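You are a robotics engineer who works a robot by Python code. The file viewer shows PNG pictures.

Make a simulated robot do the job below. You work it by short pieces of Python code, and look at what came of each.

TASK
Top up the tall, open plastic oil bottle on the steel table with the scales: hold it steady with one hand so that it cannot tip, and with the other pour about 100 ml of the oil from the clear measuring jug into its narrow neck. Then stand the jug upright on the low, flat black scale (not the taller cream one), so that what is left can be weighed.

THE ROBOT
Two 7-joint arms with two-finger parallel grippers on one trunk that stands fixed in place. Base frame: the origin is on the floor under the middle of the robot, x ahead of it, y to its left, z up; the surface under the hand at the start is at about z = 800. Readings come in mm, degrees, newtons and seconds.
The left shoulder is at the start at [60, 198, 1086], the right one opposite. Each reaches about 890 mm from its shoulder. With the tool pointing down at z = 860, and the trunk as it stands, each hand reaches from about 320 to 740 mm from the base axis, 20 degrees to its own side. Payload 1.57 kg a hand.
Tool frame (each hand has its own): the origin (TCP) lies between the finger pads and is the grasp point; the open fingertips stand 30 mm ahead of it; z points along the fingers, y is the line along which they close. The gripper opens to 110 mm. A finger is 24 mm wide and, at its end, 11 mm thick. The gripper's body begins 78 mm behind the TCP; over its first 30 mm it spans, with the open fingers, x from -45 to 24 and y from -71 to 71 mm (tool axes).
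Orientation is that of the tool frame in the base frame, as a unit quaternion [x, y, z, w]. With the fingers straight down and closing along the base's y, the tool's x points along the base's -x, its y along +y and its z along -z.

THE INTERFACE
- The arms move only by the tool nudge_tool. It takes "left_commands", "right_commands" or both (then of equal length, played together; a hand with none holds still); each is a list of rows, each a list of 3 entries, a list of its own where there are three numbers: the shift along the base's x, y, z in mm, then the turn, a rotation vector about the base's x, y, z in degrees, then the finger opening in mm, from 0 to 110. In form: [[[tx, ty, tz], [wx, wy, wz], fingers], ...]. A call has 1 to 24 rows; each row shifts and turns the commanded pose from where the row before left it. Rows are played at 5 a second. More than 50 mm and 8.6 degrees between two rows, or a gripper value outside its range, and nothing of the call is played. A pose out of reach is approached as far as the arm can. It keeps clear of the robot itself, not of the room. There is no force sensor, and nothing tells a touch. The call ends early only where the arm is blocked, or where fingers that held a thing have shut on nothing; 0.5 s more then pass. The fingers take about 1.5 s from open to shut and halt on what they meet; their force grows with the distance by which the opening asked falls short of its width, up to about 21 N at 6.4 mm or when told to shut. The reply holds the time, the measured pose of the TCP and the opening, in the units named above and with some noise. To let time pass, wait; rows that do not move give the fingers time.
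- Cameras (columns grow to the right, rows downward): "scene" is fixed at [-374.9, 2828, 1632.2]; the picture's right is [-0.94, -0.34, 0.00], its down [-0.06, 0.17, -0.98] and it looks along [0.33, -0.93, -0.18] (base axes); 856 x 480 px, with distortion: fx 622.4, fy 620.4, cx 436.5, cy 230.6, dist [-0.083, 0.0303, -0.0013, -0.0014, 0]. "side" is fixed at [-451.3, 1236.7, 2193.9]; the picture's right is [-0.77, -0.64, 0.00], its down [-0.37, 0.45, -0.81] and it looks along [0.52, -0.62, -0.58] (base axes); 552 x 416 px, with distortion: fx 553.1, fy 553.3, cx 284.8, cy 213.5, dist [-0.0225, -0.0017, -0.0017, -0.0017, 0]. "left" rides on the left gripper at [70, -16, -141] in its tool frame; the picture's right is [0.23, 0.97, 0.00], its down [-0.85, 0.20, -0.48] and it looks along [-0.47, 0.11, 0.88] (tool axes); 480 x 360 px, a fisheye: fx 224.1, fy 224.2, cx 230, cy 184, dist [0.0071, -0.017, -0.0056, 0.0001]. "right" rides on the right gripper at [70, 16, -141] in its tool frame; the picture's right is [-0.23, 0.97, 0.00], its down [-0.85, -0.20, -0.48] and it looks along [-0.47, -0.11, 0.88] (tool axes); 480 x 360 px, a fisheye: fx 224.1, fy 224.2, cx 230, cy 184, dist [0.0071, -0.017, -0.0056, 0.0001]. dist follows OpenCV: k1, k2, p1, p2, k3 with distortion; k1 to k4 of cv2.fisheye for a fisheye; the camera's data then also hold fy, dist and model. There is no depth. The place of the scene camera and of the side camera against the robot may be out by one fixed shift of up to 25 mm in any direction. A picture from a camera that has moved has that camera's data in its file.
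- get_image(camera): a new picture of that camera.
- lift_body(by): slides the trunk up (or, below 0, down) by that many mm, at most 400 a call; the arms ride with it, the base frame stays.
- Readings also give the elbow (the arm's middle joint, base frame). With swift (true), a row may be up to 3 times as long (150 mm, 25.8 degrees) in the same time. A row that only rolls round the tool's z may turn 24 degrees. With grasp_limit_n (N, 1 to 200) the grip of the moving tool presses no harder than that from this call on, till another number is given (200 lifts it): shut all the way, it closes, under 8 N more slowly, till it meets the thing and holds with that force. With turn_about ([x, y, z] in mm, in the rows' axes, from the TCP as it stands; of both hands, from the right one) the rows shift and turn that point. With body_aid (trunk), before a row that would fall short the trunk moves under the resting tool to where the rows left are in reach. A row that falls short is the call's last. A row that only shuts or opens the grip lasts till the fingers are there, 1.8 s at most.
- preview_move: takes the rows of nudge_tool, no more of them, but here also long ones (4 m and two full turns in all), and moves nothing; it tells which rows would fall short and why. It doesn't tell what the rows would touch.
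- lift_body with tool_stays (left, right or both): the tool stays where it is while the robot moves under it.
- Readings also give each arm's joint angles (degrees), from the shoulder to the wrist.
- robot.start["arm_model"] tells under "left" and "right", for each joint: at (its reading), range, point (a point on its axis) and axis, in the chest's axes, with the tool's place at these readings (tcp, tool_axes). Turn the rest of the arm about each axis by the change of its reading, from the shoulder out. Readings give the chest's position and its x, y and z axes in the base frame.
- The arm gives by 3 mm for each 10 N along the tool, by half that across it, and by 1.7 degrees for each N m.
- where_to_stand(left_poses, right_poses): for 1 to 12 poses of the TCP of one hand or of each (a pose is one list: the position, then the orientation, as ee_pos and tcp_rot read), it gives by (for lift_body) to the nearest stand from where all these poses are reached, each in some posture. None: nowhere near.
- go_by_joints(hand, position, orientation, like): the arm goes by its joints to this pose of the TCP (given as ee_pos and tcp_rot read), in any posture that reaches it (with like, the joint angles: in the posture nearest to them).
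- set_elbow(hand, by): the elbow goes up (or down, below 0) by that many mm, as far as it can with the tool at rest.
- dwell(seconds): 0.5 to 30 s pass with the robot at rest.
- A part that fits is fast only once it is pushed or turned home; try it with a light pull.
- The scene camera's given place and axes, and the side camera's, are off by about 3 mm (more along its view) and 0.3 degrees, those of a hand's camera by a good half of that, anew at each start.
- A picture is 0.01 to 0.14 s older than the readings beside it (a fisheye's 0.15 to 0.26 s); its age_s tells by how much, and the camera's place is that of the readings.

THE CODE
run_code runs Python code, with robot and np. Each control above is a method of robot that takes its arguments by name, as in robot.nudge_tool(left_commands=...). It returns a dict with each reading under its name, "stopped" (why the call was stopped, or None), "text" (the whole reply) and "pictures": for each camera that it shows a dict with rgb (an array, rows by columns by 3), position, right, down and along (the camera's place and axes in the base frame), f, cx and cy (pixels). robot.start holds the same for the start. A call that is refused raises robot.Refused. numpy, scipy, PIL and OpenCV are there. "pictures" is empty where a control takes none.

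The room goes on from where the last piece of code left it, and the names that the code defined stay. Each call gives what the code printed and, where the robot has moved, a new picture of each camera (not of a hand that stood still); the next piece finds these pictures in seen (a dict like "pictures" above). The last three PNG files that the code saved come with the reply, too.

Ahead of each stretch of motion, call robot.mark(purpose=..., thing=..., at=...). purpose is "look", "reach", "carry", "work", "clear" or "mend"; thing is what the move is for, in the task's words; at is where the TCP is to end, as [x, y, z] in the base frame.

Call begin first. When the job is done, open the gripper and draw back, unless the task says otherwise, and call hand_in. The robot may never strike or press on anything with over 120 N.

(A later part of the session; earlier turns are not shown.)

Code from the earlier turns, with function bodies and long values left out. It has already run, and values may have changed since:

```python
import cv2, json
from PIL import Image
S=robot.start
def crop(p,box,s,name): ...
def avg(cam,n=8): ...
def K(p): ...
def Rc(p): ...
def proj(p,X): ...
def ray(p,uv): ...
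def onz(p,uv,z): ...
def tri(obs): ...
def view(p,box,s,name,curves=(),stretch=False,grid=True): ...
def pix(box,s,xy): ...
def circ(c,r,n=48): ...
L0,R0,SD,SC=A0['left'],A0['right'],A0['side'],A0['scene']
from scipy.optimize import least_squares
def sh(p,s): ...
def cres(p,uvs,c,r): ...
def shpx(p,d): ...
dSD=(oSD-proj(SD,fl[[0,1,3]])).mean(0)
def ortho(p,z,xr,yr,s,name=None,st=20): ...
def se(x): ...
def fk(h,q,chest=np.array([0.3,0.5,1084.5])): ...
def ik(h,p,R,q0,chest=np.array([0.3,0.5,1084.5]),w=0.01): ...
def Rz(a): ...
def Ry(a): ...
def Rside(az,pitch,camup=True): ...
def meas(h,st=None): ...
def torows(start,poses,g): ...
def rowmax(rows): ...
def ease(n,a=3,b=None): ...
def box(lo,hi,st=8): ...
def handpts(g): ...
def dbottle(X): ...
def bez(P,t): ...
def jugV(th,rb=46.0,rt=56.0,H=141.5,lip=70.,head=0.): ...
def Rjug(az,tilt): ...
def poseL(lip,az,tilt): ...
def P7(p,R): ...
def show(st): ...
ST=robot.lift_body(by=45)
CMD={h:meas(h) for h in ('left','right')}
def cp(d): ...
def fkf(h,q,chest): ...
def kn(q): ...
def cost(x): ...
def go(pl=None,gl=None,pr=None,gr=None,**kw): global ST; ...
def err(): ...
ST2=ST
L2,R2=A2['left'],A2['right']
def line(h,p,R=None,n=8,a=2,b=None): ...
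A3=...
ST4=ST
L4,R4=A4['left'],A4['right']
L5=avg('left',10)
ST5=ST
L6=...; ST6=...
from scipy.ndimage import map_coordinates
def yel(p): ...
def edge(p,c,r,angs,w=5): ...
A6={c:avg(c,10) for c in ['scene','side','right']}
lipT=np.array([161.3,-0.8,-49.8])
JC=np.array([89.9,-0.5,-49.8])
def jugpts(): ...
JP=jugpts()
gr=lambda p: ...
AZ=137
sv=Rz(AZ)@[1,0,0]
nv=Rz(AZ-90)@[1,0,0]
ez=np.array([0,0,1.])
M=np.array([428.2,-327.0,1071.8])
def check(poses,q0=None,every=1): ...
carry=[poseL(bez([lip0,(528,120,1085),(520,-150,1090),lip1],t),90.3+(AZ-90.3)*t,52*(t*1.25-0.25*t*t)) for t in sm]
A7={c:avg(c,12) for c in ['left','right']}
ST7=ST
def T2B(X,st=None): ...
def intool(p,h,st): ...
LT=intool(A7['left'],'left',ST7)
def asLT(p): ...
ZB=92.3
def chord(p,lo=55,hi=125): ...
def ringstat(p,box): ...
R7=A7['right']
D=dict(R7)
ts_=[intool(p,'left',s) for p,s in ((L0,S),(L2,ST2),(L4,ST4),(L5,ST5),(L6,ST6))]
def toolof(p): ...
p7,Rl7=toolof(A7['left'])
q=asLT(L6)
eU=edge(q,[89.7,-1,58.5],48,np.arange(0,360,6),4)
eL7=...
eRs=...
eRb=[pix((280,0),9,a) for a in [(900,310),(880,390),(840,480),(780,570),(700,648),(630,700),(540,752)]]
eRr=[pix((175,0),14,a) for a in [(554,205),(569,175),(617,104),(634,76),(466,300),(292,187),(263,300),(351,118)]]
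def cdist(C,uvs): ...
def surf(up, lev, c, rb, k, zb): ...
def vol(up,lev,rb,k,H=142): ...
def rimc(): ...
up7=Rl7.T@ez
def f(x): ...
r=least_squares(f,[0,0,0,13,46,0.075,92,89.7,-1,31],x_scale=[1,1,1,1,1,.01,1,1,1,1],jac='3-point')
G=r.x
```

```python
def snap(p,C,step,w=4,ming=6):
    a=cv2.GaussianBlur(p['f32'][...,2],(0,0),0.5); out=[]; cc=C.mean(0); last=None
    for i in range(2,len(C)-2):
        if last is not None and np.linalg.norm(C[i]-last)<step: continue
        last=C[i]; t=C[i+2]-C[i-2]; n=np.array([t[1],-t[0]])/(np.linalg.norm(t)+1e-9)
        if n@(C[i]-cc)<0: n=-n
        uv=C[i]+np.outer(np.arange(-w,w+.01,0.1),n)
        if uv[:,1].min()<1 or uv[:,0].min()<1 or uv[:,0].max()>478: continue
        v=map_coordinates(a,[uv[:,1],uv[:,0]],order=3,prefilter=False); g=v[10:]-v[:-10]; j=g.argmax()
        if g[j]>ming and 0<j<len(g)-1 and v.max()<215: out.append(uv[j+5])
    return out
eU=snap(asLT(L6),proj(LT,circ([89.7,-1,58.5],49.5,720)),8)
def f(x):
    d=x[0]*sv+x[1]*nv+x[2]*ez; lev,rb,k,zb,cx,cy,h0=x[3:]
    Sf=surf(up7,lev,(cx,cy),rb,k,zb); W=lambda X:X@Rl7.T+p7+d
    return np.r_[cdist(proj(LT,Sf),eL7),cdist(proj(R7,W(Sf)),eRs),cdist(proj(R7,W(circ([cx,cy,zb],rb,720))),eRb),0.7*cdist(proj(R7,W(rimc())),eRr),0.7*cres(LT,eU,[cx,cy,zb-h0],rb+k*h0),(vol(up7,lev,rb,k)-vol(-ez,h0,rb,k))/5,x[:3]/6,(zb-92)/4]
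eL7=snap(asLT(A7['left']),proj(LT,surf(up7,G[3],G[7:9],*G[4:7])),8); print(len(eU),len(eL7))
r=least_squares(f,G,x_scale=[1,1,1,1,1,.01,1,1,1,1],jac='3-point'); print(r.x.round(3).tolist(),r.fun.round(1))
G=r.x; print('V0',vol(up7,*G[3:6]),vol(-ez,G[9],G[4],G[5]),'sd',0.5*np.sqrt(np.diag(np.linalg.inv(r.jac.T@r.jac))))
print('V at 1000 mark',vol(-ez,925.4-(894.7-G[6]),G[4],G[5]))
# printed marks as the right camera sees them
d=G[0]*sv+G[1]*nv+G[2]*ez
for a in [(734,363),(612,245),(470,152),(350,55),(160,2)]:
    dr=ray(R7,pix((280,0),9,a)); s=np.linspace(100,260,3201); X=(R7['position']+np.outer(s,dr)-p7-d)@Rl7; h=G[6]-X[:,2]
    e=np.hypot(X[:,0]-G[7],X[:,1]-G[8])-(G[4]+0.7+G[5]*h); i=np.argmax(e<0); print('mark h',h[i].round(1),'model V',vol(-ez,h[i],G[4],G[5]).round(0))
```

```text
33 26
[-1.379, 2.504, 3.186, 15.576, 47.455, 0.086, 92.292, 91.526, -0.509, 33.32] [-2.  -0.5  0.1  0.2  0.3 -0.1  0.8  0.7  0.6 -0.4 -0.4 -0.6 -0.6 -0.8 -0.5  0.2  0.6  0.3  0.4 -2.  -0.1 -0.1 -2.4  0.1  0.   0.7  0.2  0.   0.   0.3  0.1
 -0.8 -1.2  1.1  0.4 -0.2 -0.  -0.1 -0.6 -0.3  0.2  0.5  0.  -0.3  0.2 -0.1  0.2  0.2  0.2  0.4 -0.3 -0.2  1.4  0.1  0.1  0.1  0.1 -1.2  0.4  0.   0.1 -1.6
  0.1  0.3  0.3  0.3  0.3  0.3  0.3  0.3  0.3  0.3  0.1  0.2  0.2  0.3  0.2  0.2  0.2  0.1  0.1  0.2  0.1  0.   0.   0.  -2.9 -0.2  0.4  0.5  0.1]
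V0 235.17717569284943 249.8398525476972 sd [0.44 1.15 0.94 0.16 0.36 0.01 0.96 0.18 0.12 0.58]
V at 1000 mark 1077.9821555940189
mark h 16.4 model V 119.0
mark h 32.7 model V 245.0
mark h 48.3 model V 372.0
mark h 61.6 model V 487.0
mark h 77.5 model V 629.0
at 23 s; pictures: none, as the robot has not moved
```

```python
M=np.array([428.6,-326.3,1072.0])
lipc=M-4.5*sv+8*ez-np.array([-2.3,0.4,1.5])-1.0*nv
lipa=CMD['left'][0]+CMD['left'][1]@lipT
u=np.arange(1,11)/10; sm=0.5-0.5*np.cos(np.pi*u)
pl=[poseL(bez([lipa,lipc+8*nv+5*ez,lipc],t),AZ,52+5*t) for t in sm]
check(pl,every=2)
robot.mark(purpose='carry',thing='measuring jug',at=pl[-1][0].tolist())
go(pl,0); show(ST); err(); TILT=57
A8={c:avg(c,12) for c in ['scene','left','right']}
p8,Rl8=toolof(A8['left']); lp=p8+Rl8@lipT; print('lip rel',(lp-M)@sv,(lp-M)@nv,(lp-M)[2],'tilt',np.degrees(np.arccos(-Rl8[2,2])))
W8=lambda X:X@Rl8.T+p8
view(A8['right'],(170,0,270,80),12,'a.png',[W8(JP[:120]),W8(JP[60::120]),circ(M,14)])
D=dict(A8['right']); D['f32']=128+2.5*(D['f32']-A6['right']['f32']*D['f32'][100:200,60:160].mean()/A6['right']['f32'][100:200,60:160].mean()); view(D,(170,0,270,80),12,'b.png')
view(A8['scene'],(460,190,515,245),18,'c.png')
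```

```text
lip [ 450. -300. 1087.] tilt 52.5 [-63.  62. -20.  50.  -6.  34.  14.] 0.0 reach 614.0 clear 18.0 110.0 67.0 low 1018.0
lip [ 444. -313. 1085.] tilt 53.7 [-65.  63. -21.  50.  -6.  32.  16.] 0.0 reach 613.0 clear 12.0 108.0 67.0 low 1018.0
lip [ 438. -324. 1082.] tilt 55.3 [-67.  63. -22.  51.  -7.  30.  18.] 0.0 reach 611.0 clear 8.0 104.0 68.0 low 1019.0
lip [ 435. -329. 1079.] tilt 56.5 [-68.  63. -23.  53.  -7.  28.  19.] 0.0 reach 607.0 clear 5.0 101.0 69.0 low 1019.0
lip [ 434. -331. 1078.] tilt 57.0 [-69.  63. -24.  54.  -7.  27.  20.] 0.0 reach 606.0 clear 4.0 100.0 69.0 low 1020.0
t 25.1 stopped None chest [0.7, -2.3, 1131.5]
left [528.2, -418.4, 1187.2] [0.324, 0.817, -0.174, 0.444] open 21.6 q [-69.5, 61.1, -23.6, 56.3, -7.8, 26.2, 19.9] elbow [175.1, -7.2, 1331.9]
right [420.6, -332.8, 972.6] [0.622, 0.227, 0.703, -0.26] open 78.4 q [-63.8, -66.0, -117.8, 119.6, 33.0, 51.4, 34.4] elbow [-38.4, -492.8, 1140.0]
left err [-0.65 -0.09  0.55] [ 0.16 -0.11 -0.16]
right err [1.46 1.14 2.6 ] [ 0.24  0.09 -0.12]
lip rel -3.895734342730749 -0.5542348658844396 7.20369307685246 tilt 56.83101284661789
at 26 s; pictures: scene, left, side, a.png, b.png, c.png
```

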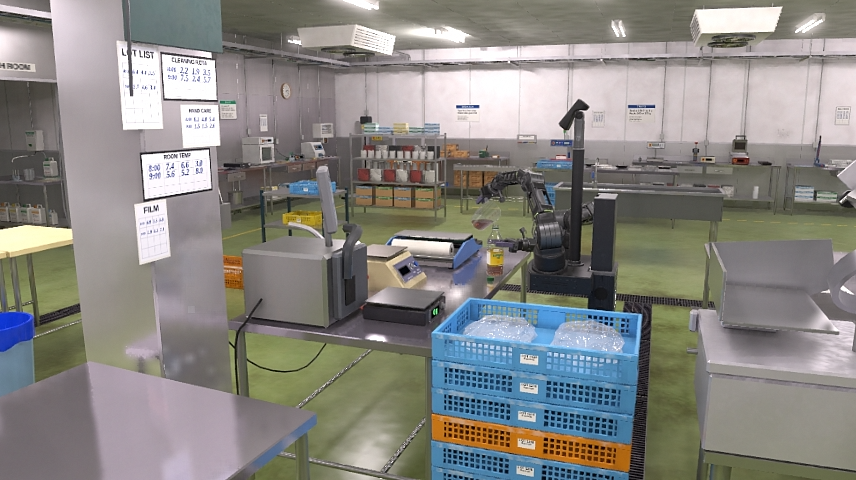

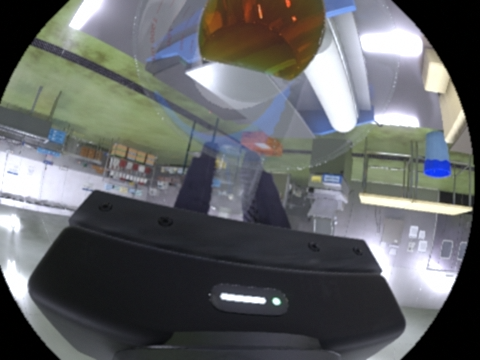

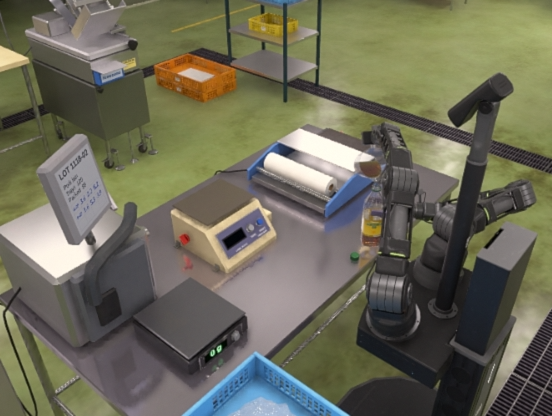

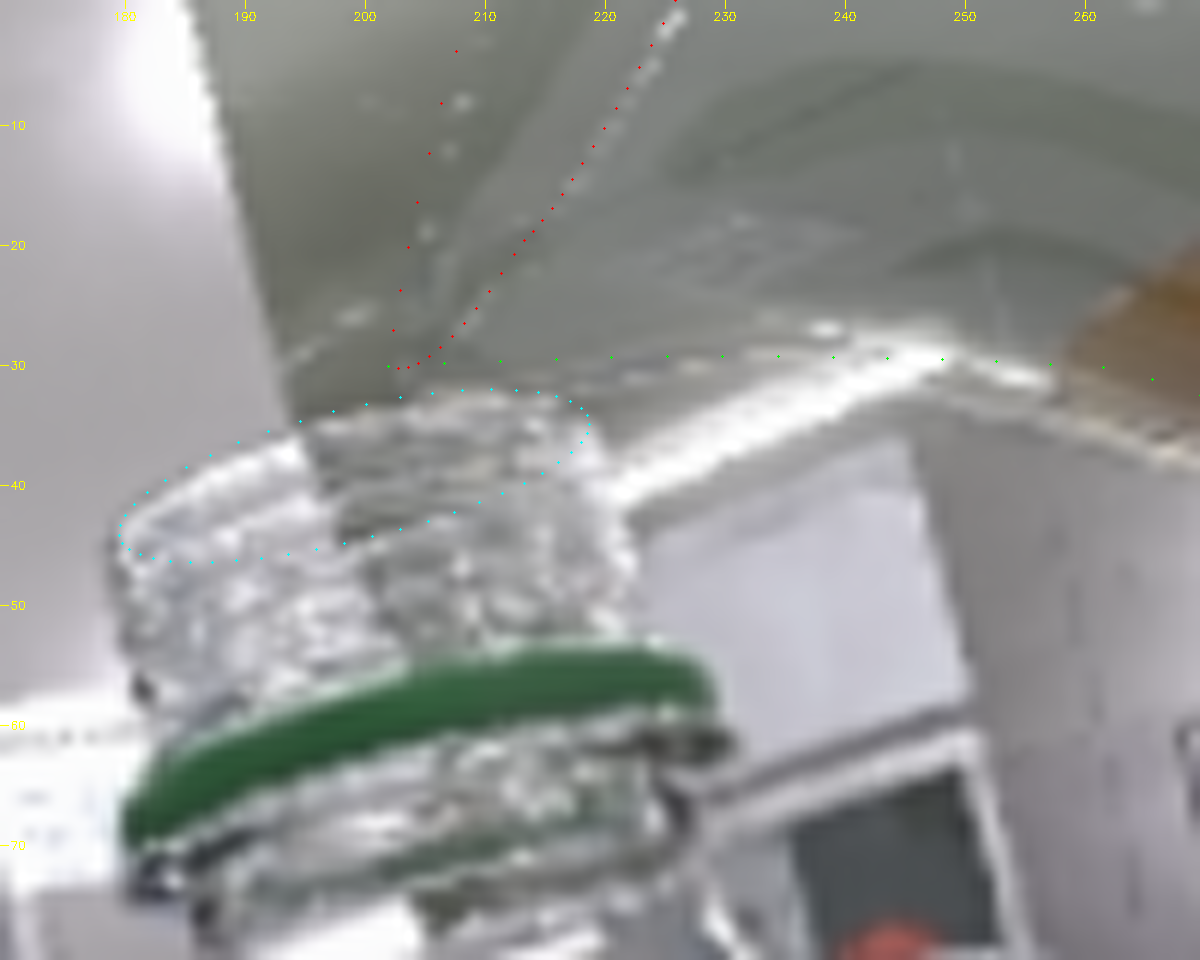

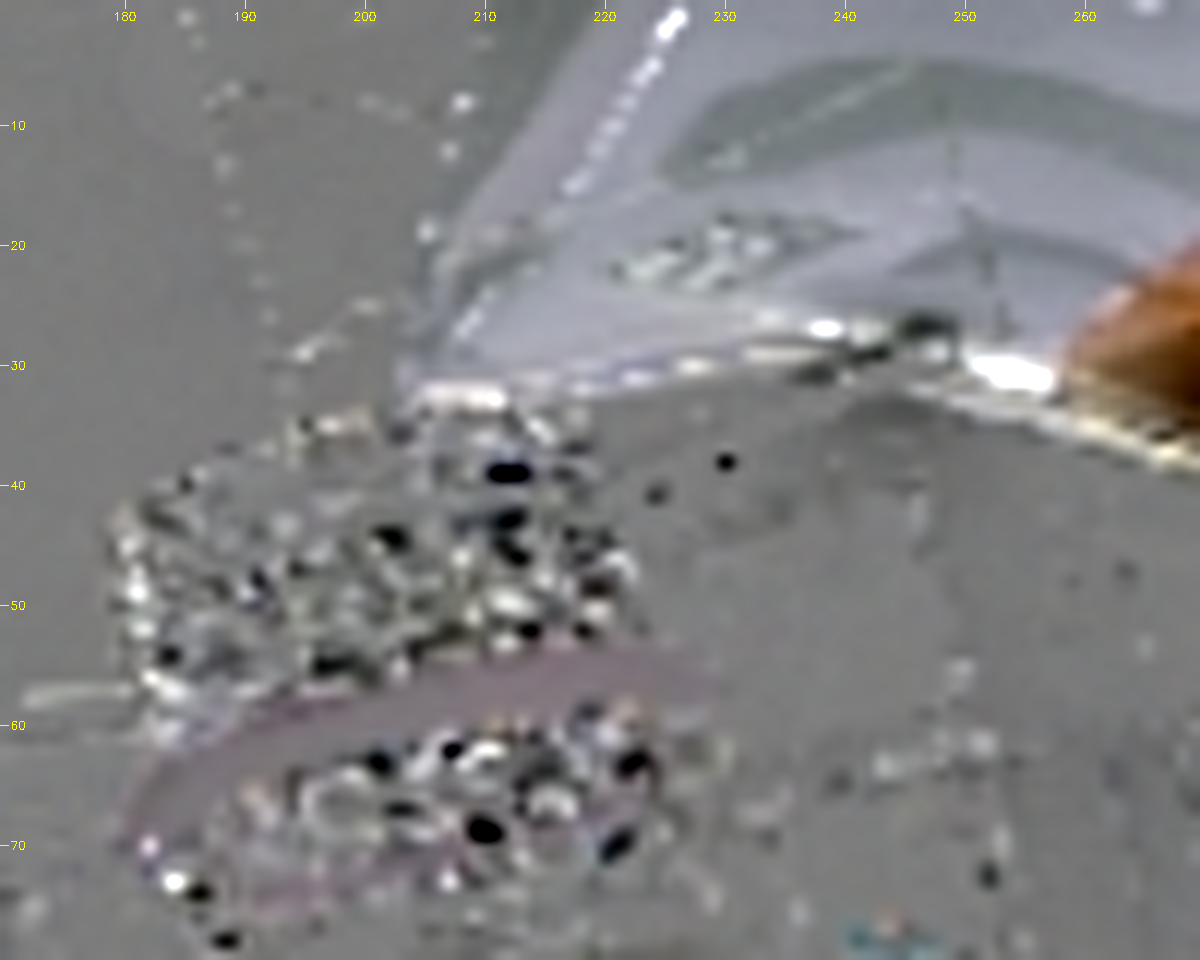

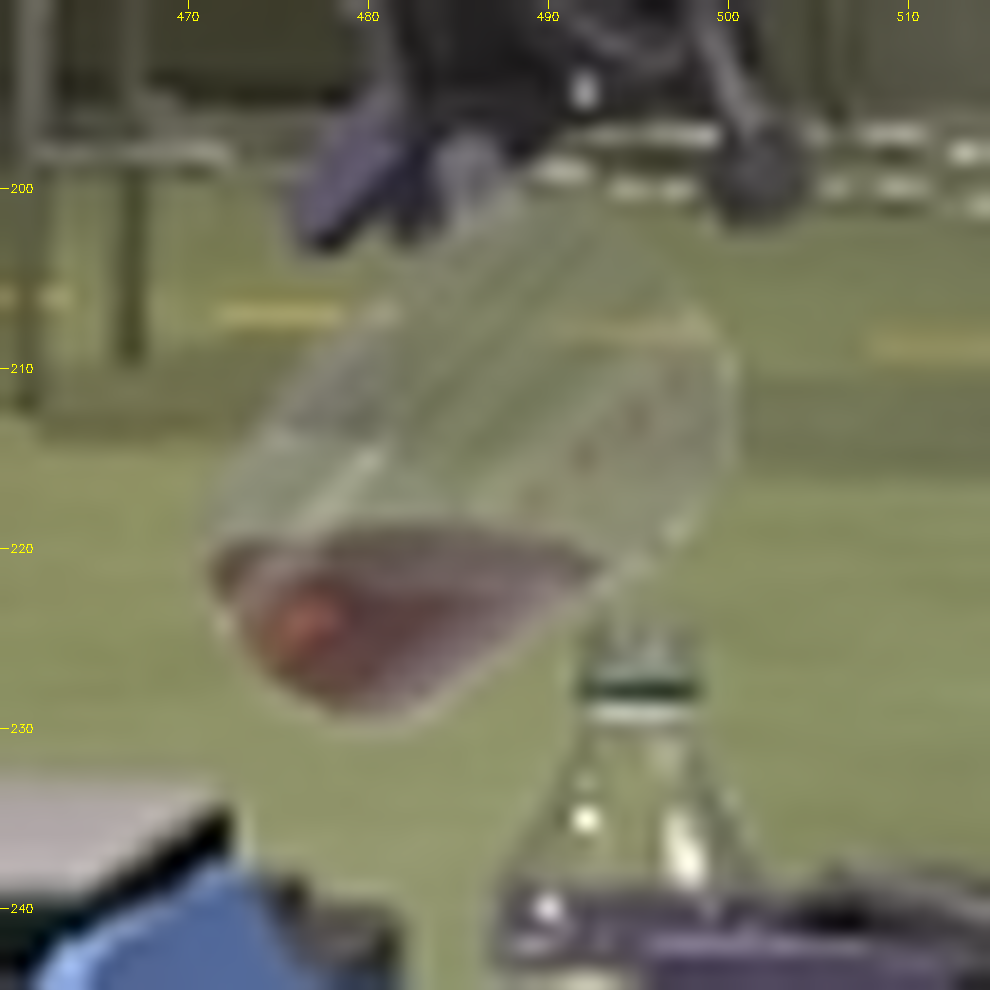

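```python
C8=avg('scene',24); D8=avg('side',16)
a=C8['f32'].mean(2)[226:230,488:503]; w=np.clip(np.median(a[:,[0,1,-1,-2]])-a[1:3],0,None); print(a.round(0)); uc=(w.sum(0)*np.arange(488,503)).sum()/w.sum()
pr_=proj(C8,[M[0],M[1],1054])[0]; Cs=shpx(C8,np.array([uc,227.6])-pr_); print('ring',uc,'shift',np.array([uc,227.6])-pr_)
from scipy.optimize import brentq
rb,kk,zb,cx,cy=G[4:9]
def levof(up,V): return brentq(lambda l:vol(up,l,rb,kk)-V,-40,100)
up8=Rl8.T@ez; Sf=surf(up8,levof(up8,235),(89.9,-0.5),rb,kk,zb)[::20]
view(Cs,(460,190,515,245),18,'a.png',[W8(JP[:120:2]),W8(Sf),circ([M[0],M[1],1054],17.3,24),W8(circ([89.9,-.5,zb],rb))])
Ds=shpx(D8,dSD); view(Ds,(345,140,395,200),16,'b.png',[W8(JP[:120:2]),W8(Sf),circ([M[0],M[1],1054],17.3,24),W8(circ([89.9,-.5,zb],rb))])
def chord2(p):
    q=asLT(p); xs=np.arange(60,118,0.1); a=cv2.GaussianBlur(q['f32'],(0,0),0.5); ys=np.arange(-30,31,3.)
    X,Y=np.meshgrid(xs,ys); uv=proj(q,np.stack([X.ravel(),Y.ravel(),np.full(X.size,zb)],1))
    v=map_coordinates(a[...,2],[uv[:,1],uv[:,0]],order=3,prefilter=False).reshape(X.shape); g=v[:,:-16]-v[:,16:]
    i0=np.median(g/(v[:,:-16]+20),0).argmax(); lo=max(i0-30,0); e=xs[lo+g[:,lo:i0+30].argmax(1)+8]
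    return np.median(e),e
def volL(p):
    t,R=toolof(p); up=R.T@ez; x,e=chord2(p); return vol(up,(x-cx)*up[0],rb,kk),np.degrees(np.arccos(-R[2,2])),x,e.std()
print(volL(A7['left']),volL(A8['left']))
view(A8['right'],(170,0,430,110),5,'c.png',[W8(Sf)+d,W8(circ([89.9,-.5,zb],rb))+d])
```

```text
[[142. 131. 130. 135. 112. 107. 119. 132. 146. 114. 117. 132. 128. 124. 122.]
 [133. 131. 133. 142. 101. 122. 132. 123. 121. 118. 109. 130. 131. 129. 129.]
 [132. 132. 132. 130.  80.  77.  62.  60.  53.  54.  80. 126. 131. 127. 127.]
 [133. 133. 134. 137. 132. 171. 185. 176. 178. 162. 139. 134. 131. 129. 129.]]
ring 495.22963615856963 shift [ 0.26 -1.75]
(np.float64(235.0906667291651), np.float64(51.74099592249587), np.float64(71.70000000000016), np.float64(1.0376145676163837)) (np.float64(234.10861205322462), np.float64(56.83101284661789), np.float64(77.90000000000026), np.float64(0.7321883454703744))
at 26 s; pictures: a.png, b.png, c.png
```

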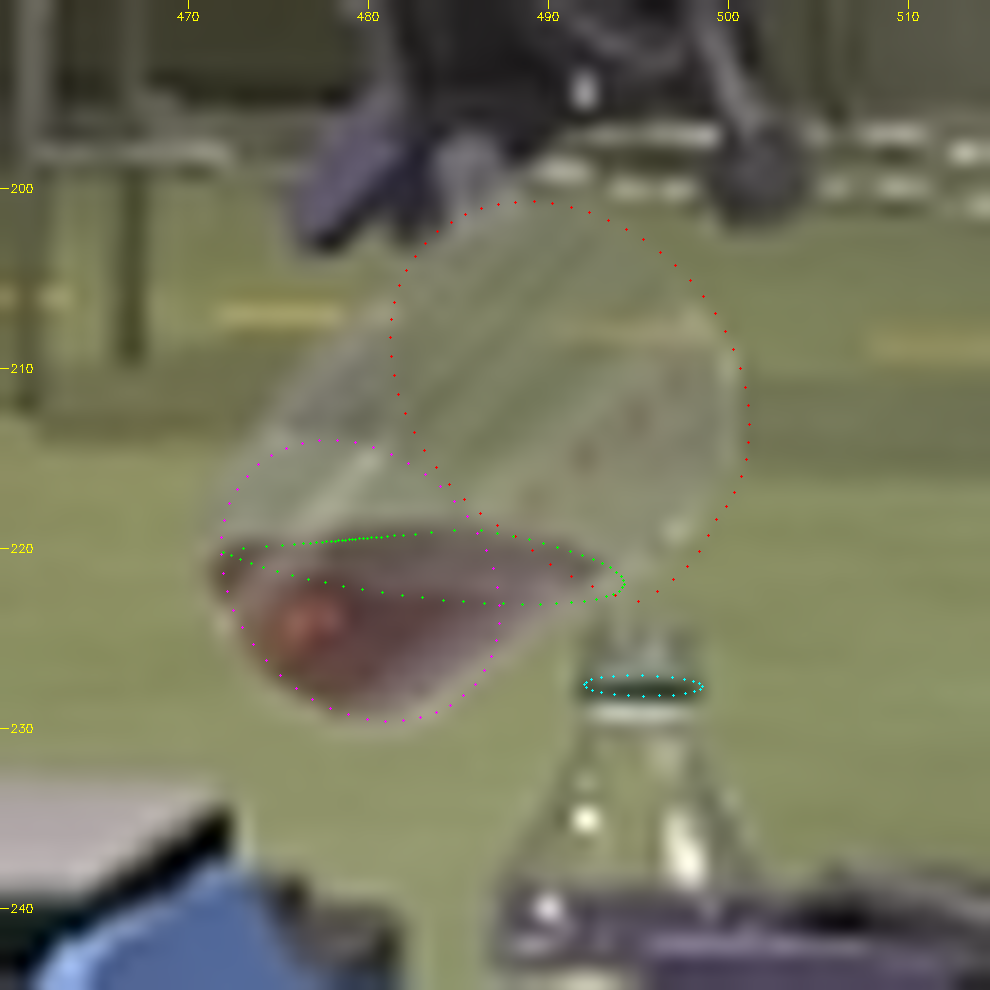

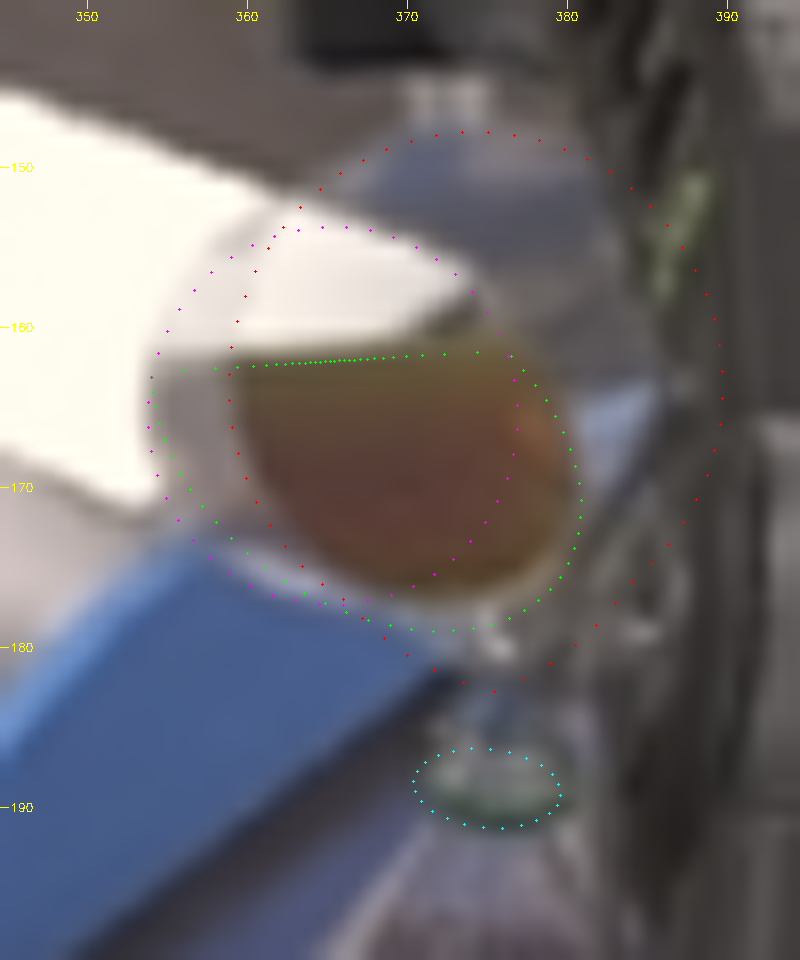

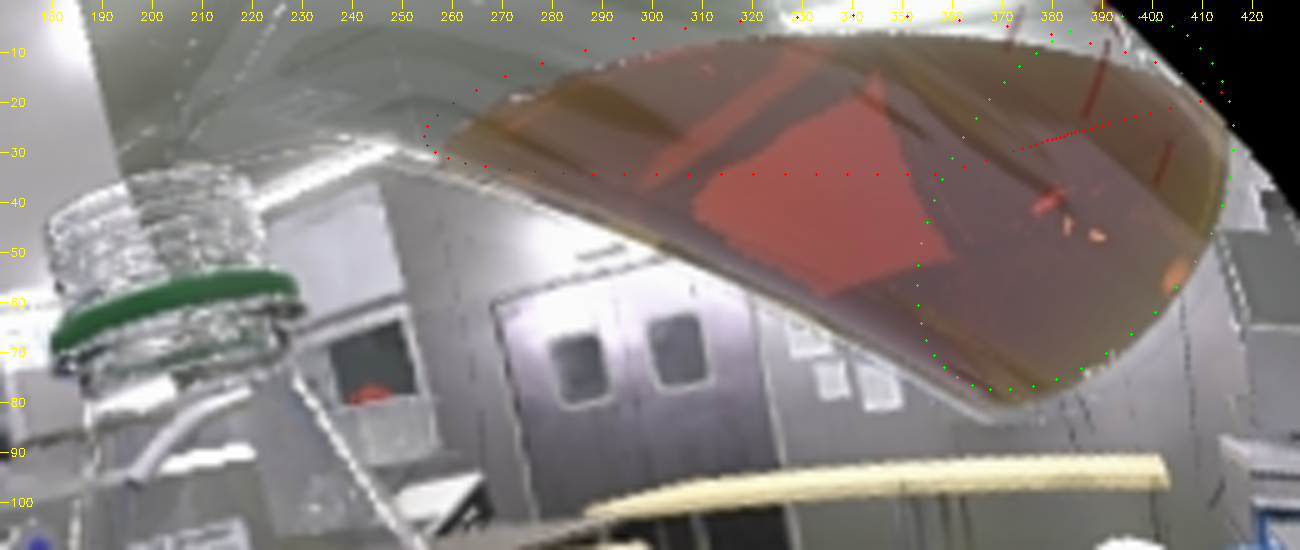

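```python
lipc=lipc-2.2*nv+0.5*ez
def tilt_to(t1,n,lip=None):
    global TILT
    la=CMD['left'][0]+CMD['left'][1]@lipT; lb=lipc if lip is None else lip
    go([poseL(la+(lb-la)*min(1,2*t),AZ,TILT+(t1-TILT)*t) for t in np.arange(1,n+1)/n],0); TILT=t1
LOG=[]
def look():
    l=avg('left',1); r=avg('right',1); t,R=toolof(l); lp=t+R@lipT-M; v=volL(l); LOG.append((ST['clock'],TILT,v,l,r))
    print('t',ST['clock'],'cmd',round(TILT,2),'tilt %.2f V %.1f chord %.1f sd %.1f'%(v[1],v[0],v[2],v[3]),'lip s,n,z',np.array([lp@sv,lp@nv,lp[2]])); return v[0]
def strip(k,name,box=(160,5,290,125),s=4):
    ims=[cv2.resize(e[4]['rgb'][box[1]:box[3],box[0]:box[2]],None,fx=s,fy=s,interpolation=cv2.INTER_CUBIC) for e in LOG[-k:]]
    while len(ims)%3 and len(ims)>3: ims.append(ims[0]*0)
    Image.fromarray(np.vstack([np.hstack(ims[i:i+3]) for i in range(0,len(ims),3)])).save(name)
robot.mark(purpose='work',thing='oil from the measuring jug into the bottle',at=poseL(lipc,AZ,66)[0].tolist())
tilt_to(60.5,8); look(); print(list(ST['pictures']))
strip(1,'a.png',s=8)
```

```text
t 27.8 cmd 60.5 tilt 60.55 V 231.4 chord 82.6 sd 0.7 lip s,n,z [-5.77 -1.51  7.22]
[]
at 28 s; pictures: scene, left, side, a.png
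```

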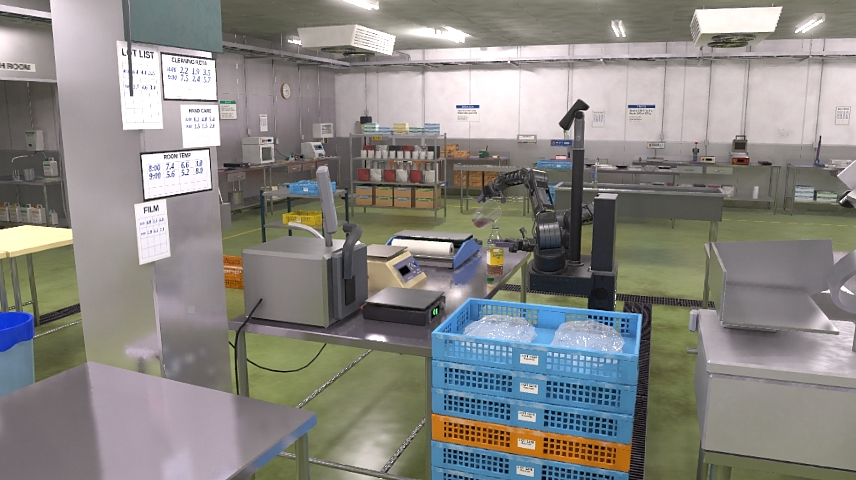

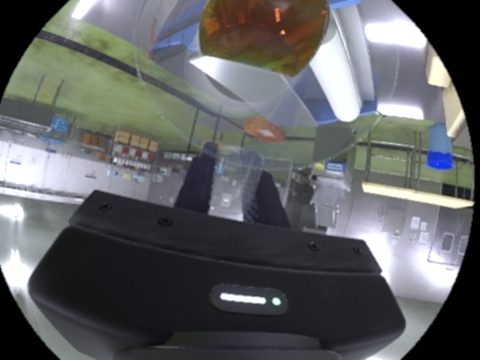

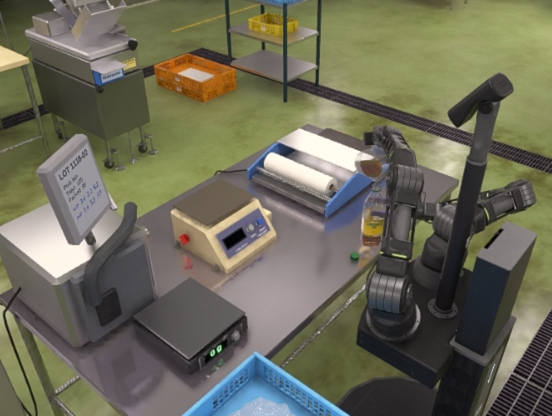

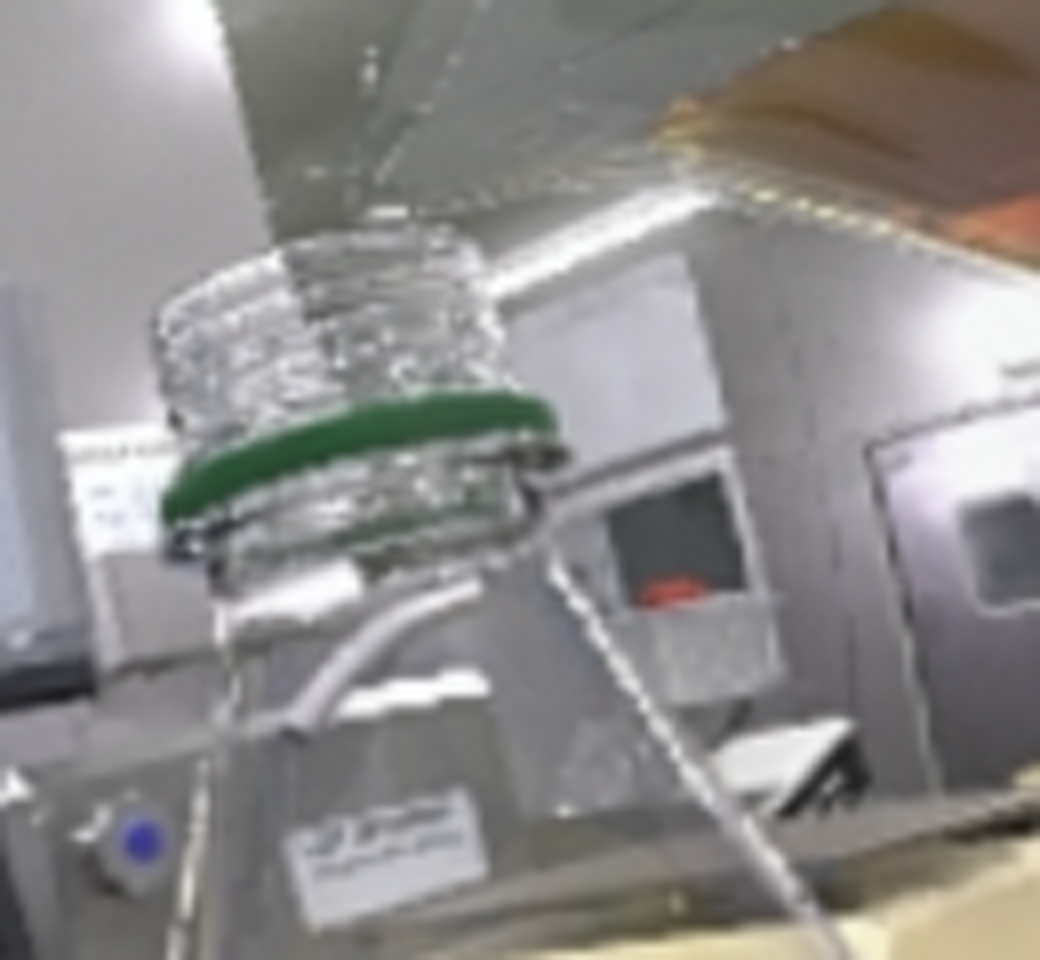

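```python
lipc=lipc+1.8*sv-0.5*nv
tilt_to(62.0,6); look()
strip(1,'a.png',s=8)
```

```text
t 29.8 cmd 62.0 tilt 61.62 V 235.1 chord 83.5 sd 0.9 lip s,n,z [-2.6  -2.08  9.18]
at 30 s; pictures: scene, left, side, a.png
```

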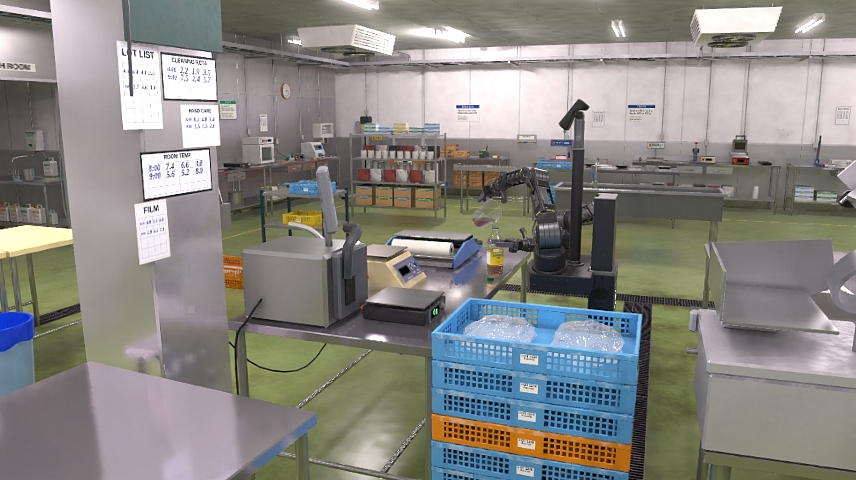

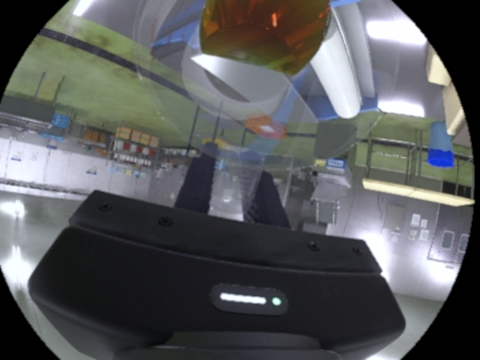

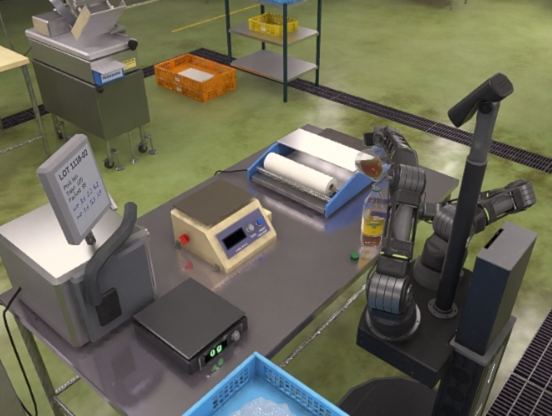

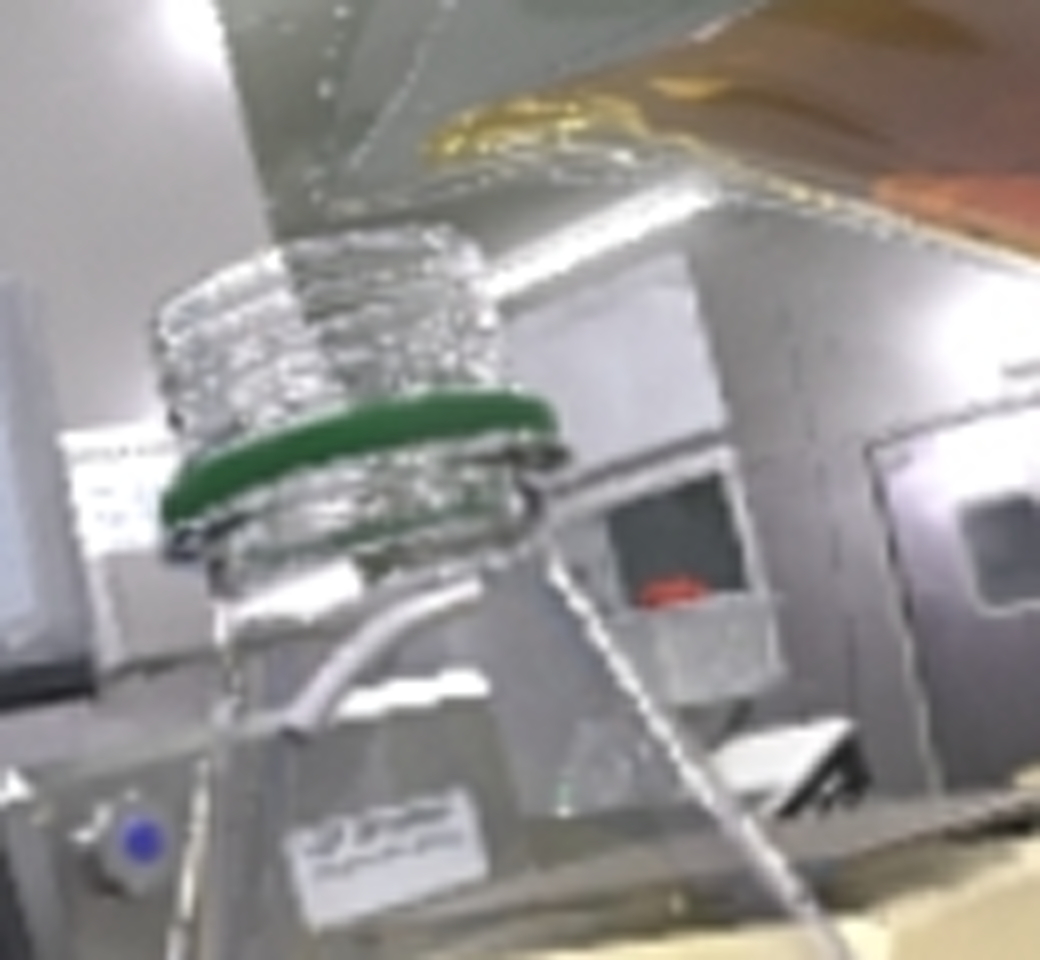

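```python
lipc=lipc-1.0*sv-0.7*ez
look()
tilt_to(63.1,5); look(); look()
strip(3,'a.png',box=(165,5,255,165),s=6)
```

```text
t 29.8 cmd 62.0 tilt 61.62 V 235.0 chord 83.5 sd 0.6 lip s,n,z [-2.59 -2.08  9.08]
t 31.6 cmd 63.1 tilt 63.21 V 244.9 chord 84.5 sd 0.6 lip s,n,z [-4.78 -1.79  6.5 ]
t 31.6 cmd 63.1 tilt 63.19 V 234.1 chord 85.5 sd 0.2 lip s,n,z [-4.89 -1.8   6.59]
at 32 s; pictures: scene, side, a.png
```

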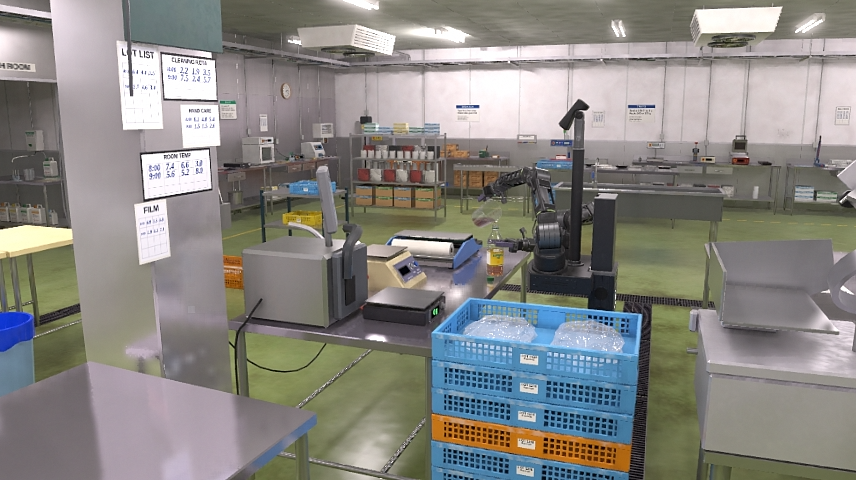

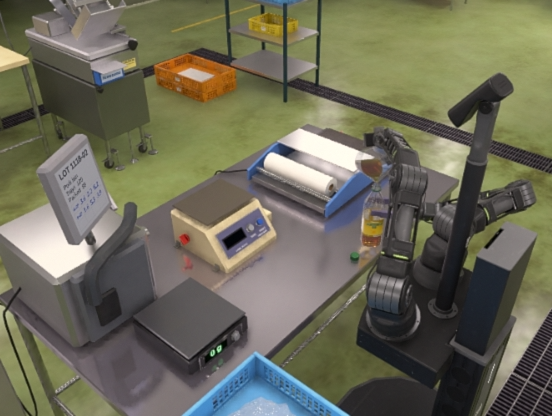

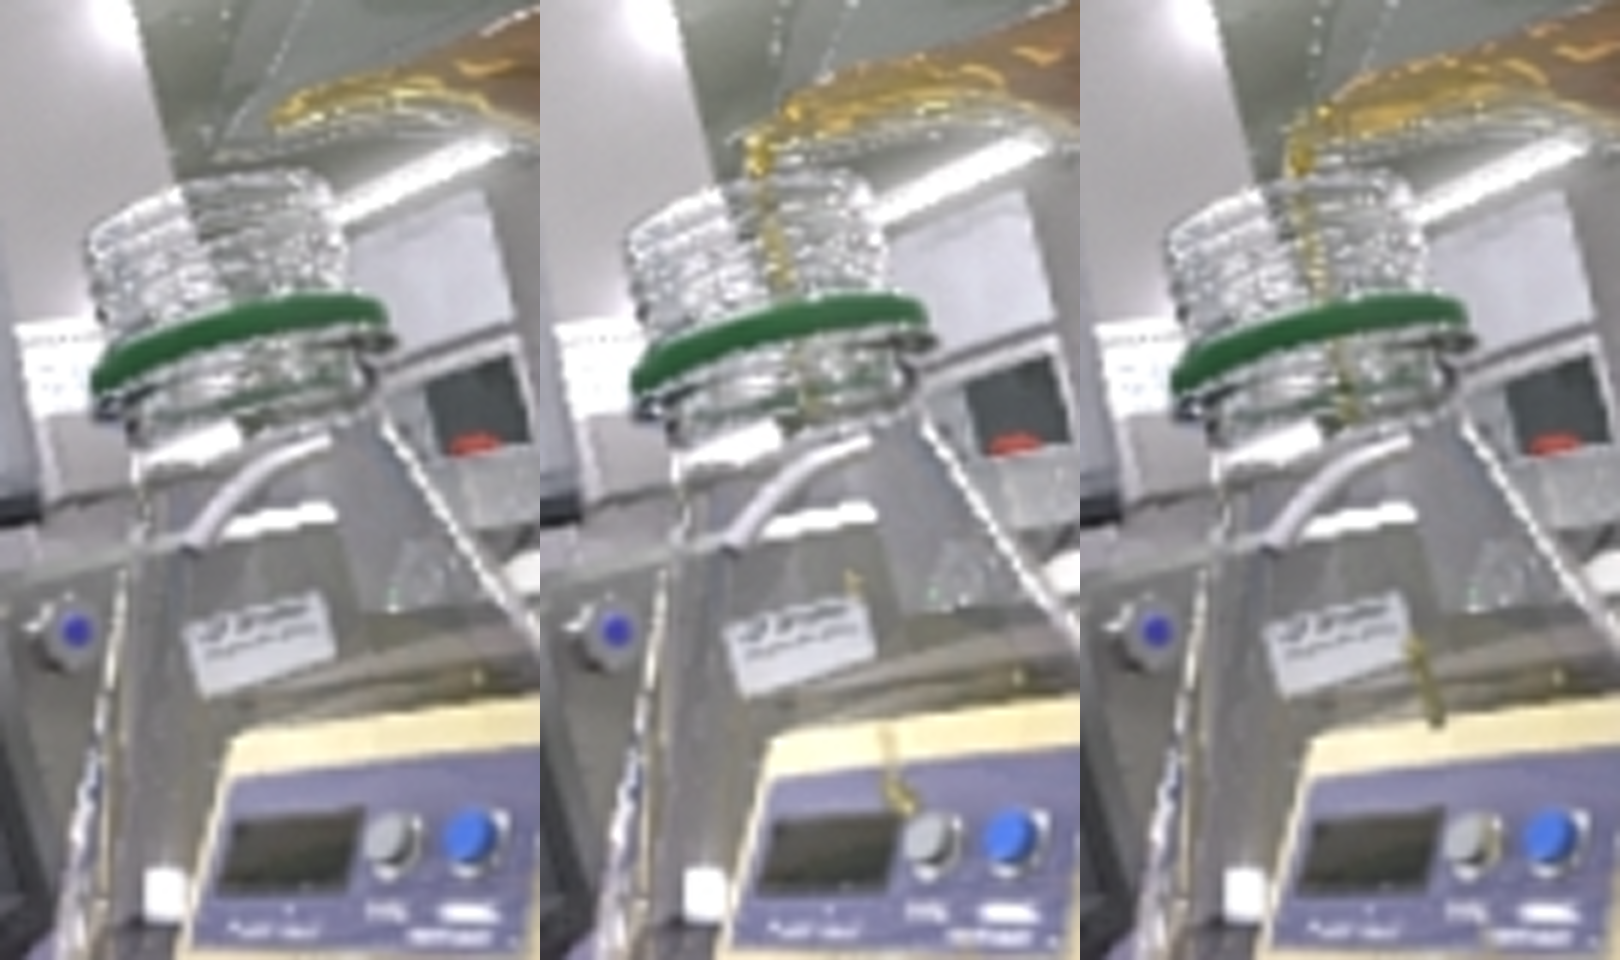

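```python
for t in (64.6,66.0):
    tilt_to(t,10); v=look()
look()
strip(3,'a.png',box=(165,5,255,165),s=6)
```

```text
t 37.2 cmd 64.6 tilt 64.19 V 218.6 chord 88.2 sd 0.5 lip s,n,z [-1.52 -2.78  6.69]
t 39.9 cmd 66.0 tilt 65.81 V 200.3 chord 91.9 sd 0.9 lip s,n,z [-3.13 -1.85  7.39]
t 39.9 cmd 66.0 tilt 65.80 V 202.3 chord 91.7 sd 0.9 lip s,n,z [-3.04 -2.1   7.38]
at 41 s; pictures: scene, left, side, a.png
```

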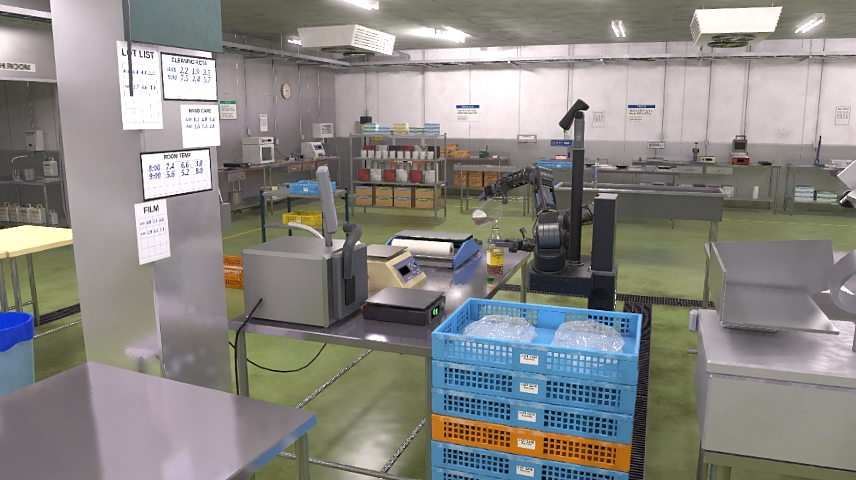

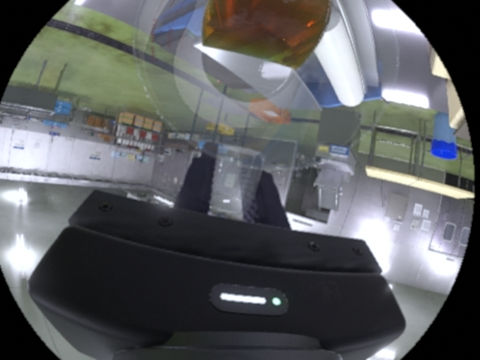

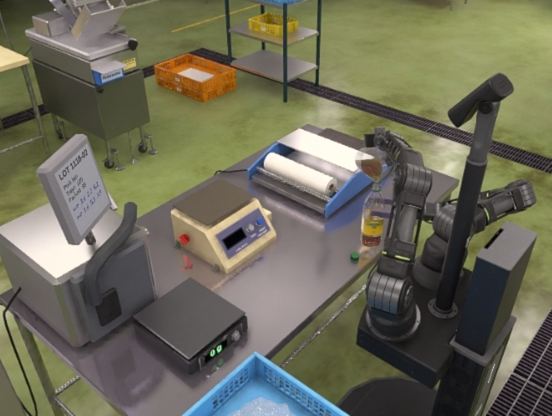

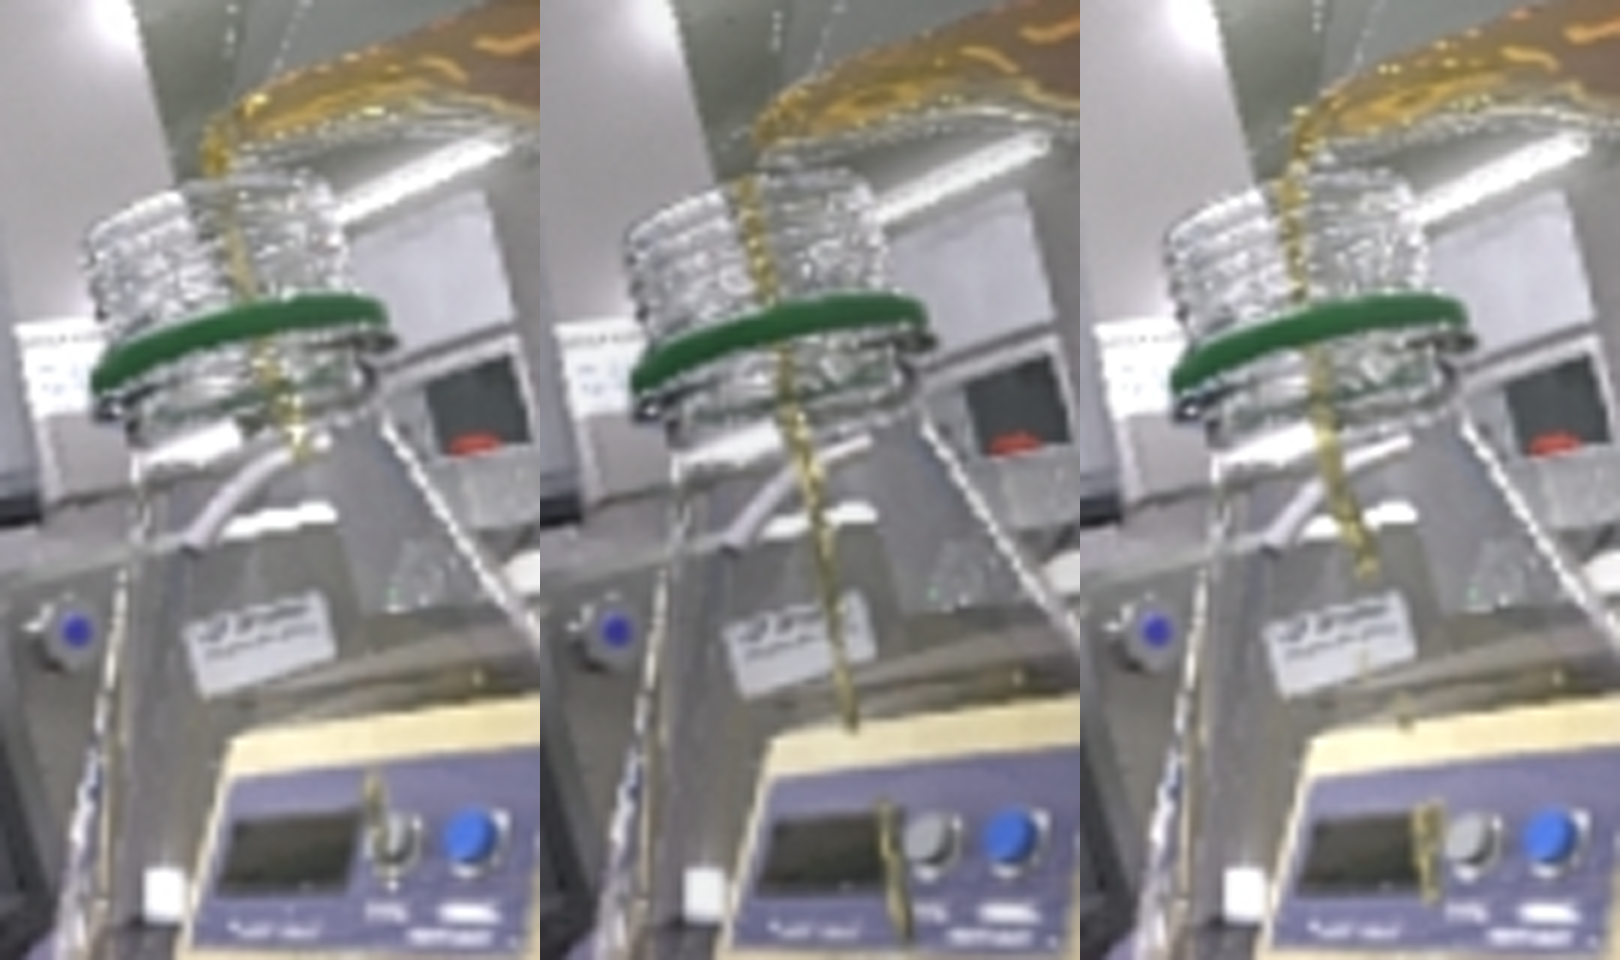

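```python
lipc=lipc-0.7*sv
v=look()
for i in range(7):
    rem=v-139
    if rem<3.5 or TILT>71: break
    n=int(np.clip(round((rem/7.5-0.7)/0.2),1,10))
    tilt_to(TILT+0.125*n,n); v=look()
t1=TILT
go([poseL(lipc+1.0*ez*t,AZ,t1+(60-t1)*t) for t in ease(8,1,3)],0); TILT=60
look()
strip(6,'a.png',box=(165,5,255,135),s=5)
```

```text
t 39.9 cmd 66.0 tilt 65.80 V 188.1 chord 93.1 sd 0.6 lip s,n,z [-3.04 -2.1   7.48]
t 45.8 cmd 67.25 tilt 67.14 V 173.5 chord 96.1 sd 0.3 lip s,n,z [-3.7  -3.1   6.54]
t 48.6 cmd 68.5 tilt 68.56 V 167.7 chord 98.3 sd 0.6 lip s,n,z [-4.71 -2.25  7.02]
t 51.3 cmd 69.75 tilt 69.46 V 145.3 chord 101.6 sd 0.4 lip s,n,z [-4.35 -2.97  6.54]
t 52.5 cmd 69.88 tilt 70.07 V 140.3 chord 102.8 sd 0.3 lip s,n,z [-6.19 -1.82  5.6 ]
t 55.4 cmd 60 tilt 59.67 V 132.1 chord 93.6 sd 0.9 lip s,n,z [-4.76 -1.81  7.19]
at 56 s; pictures: scene, left, side, a.png
```

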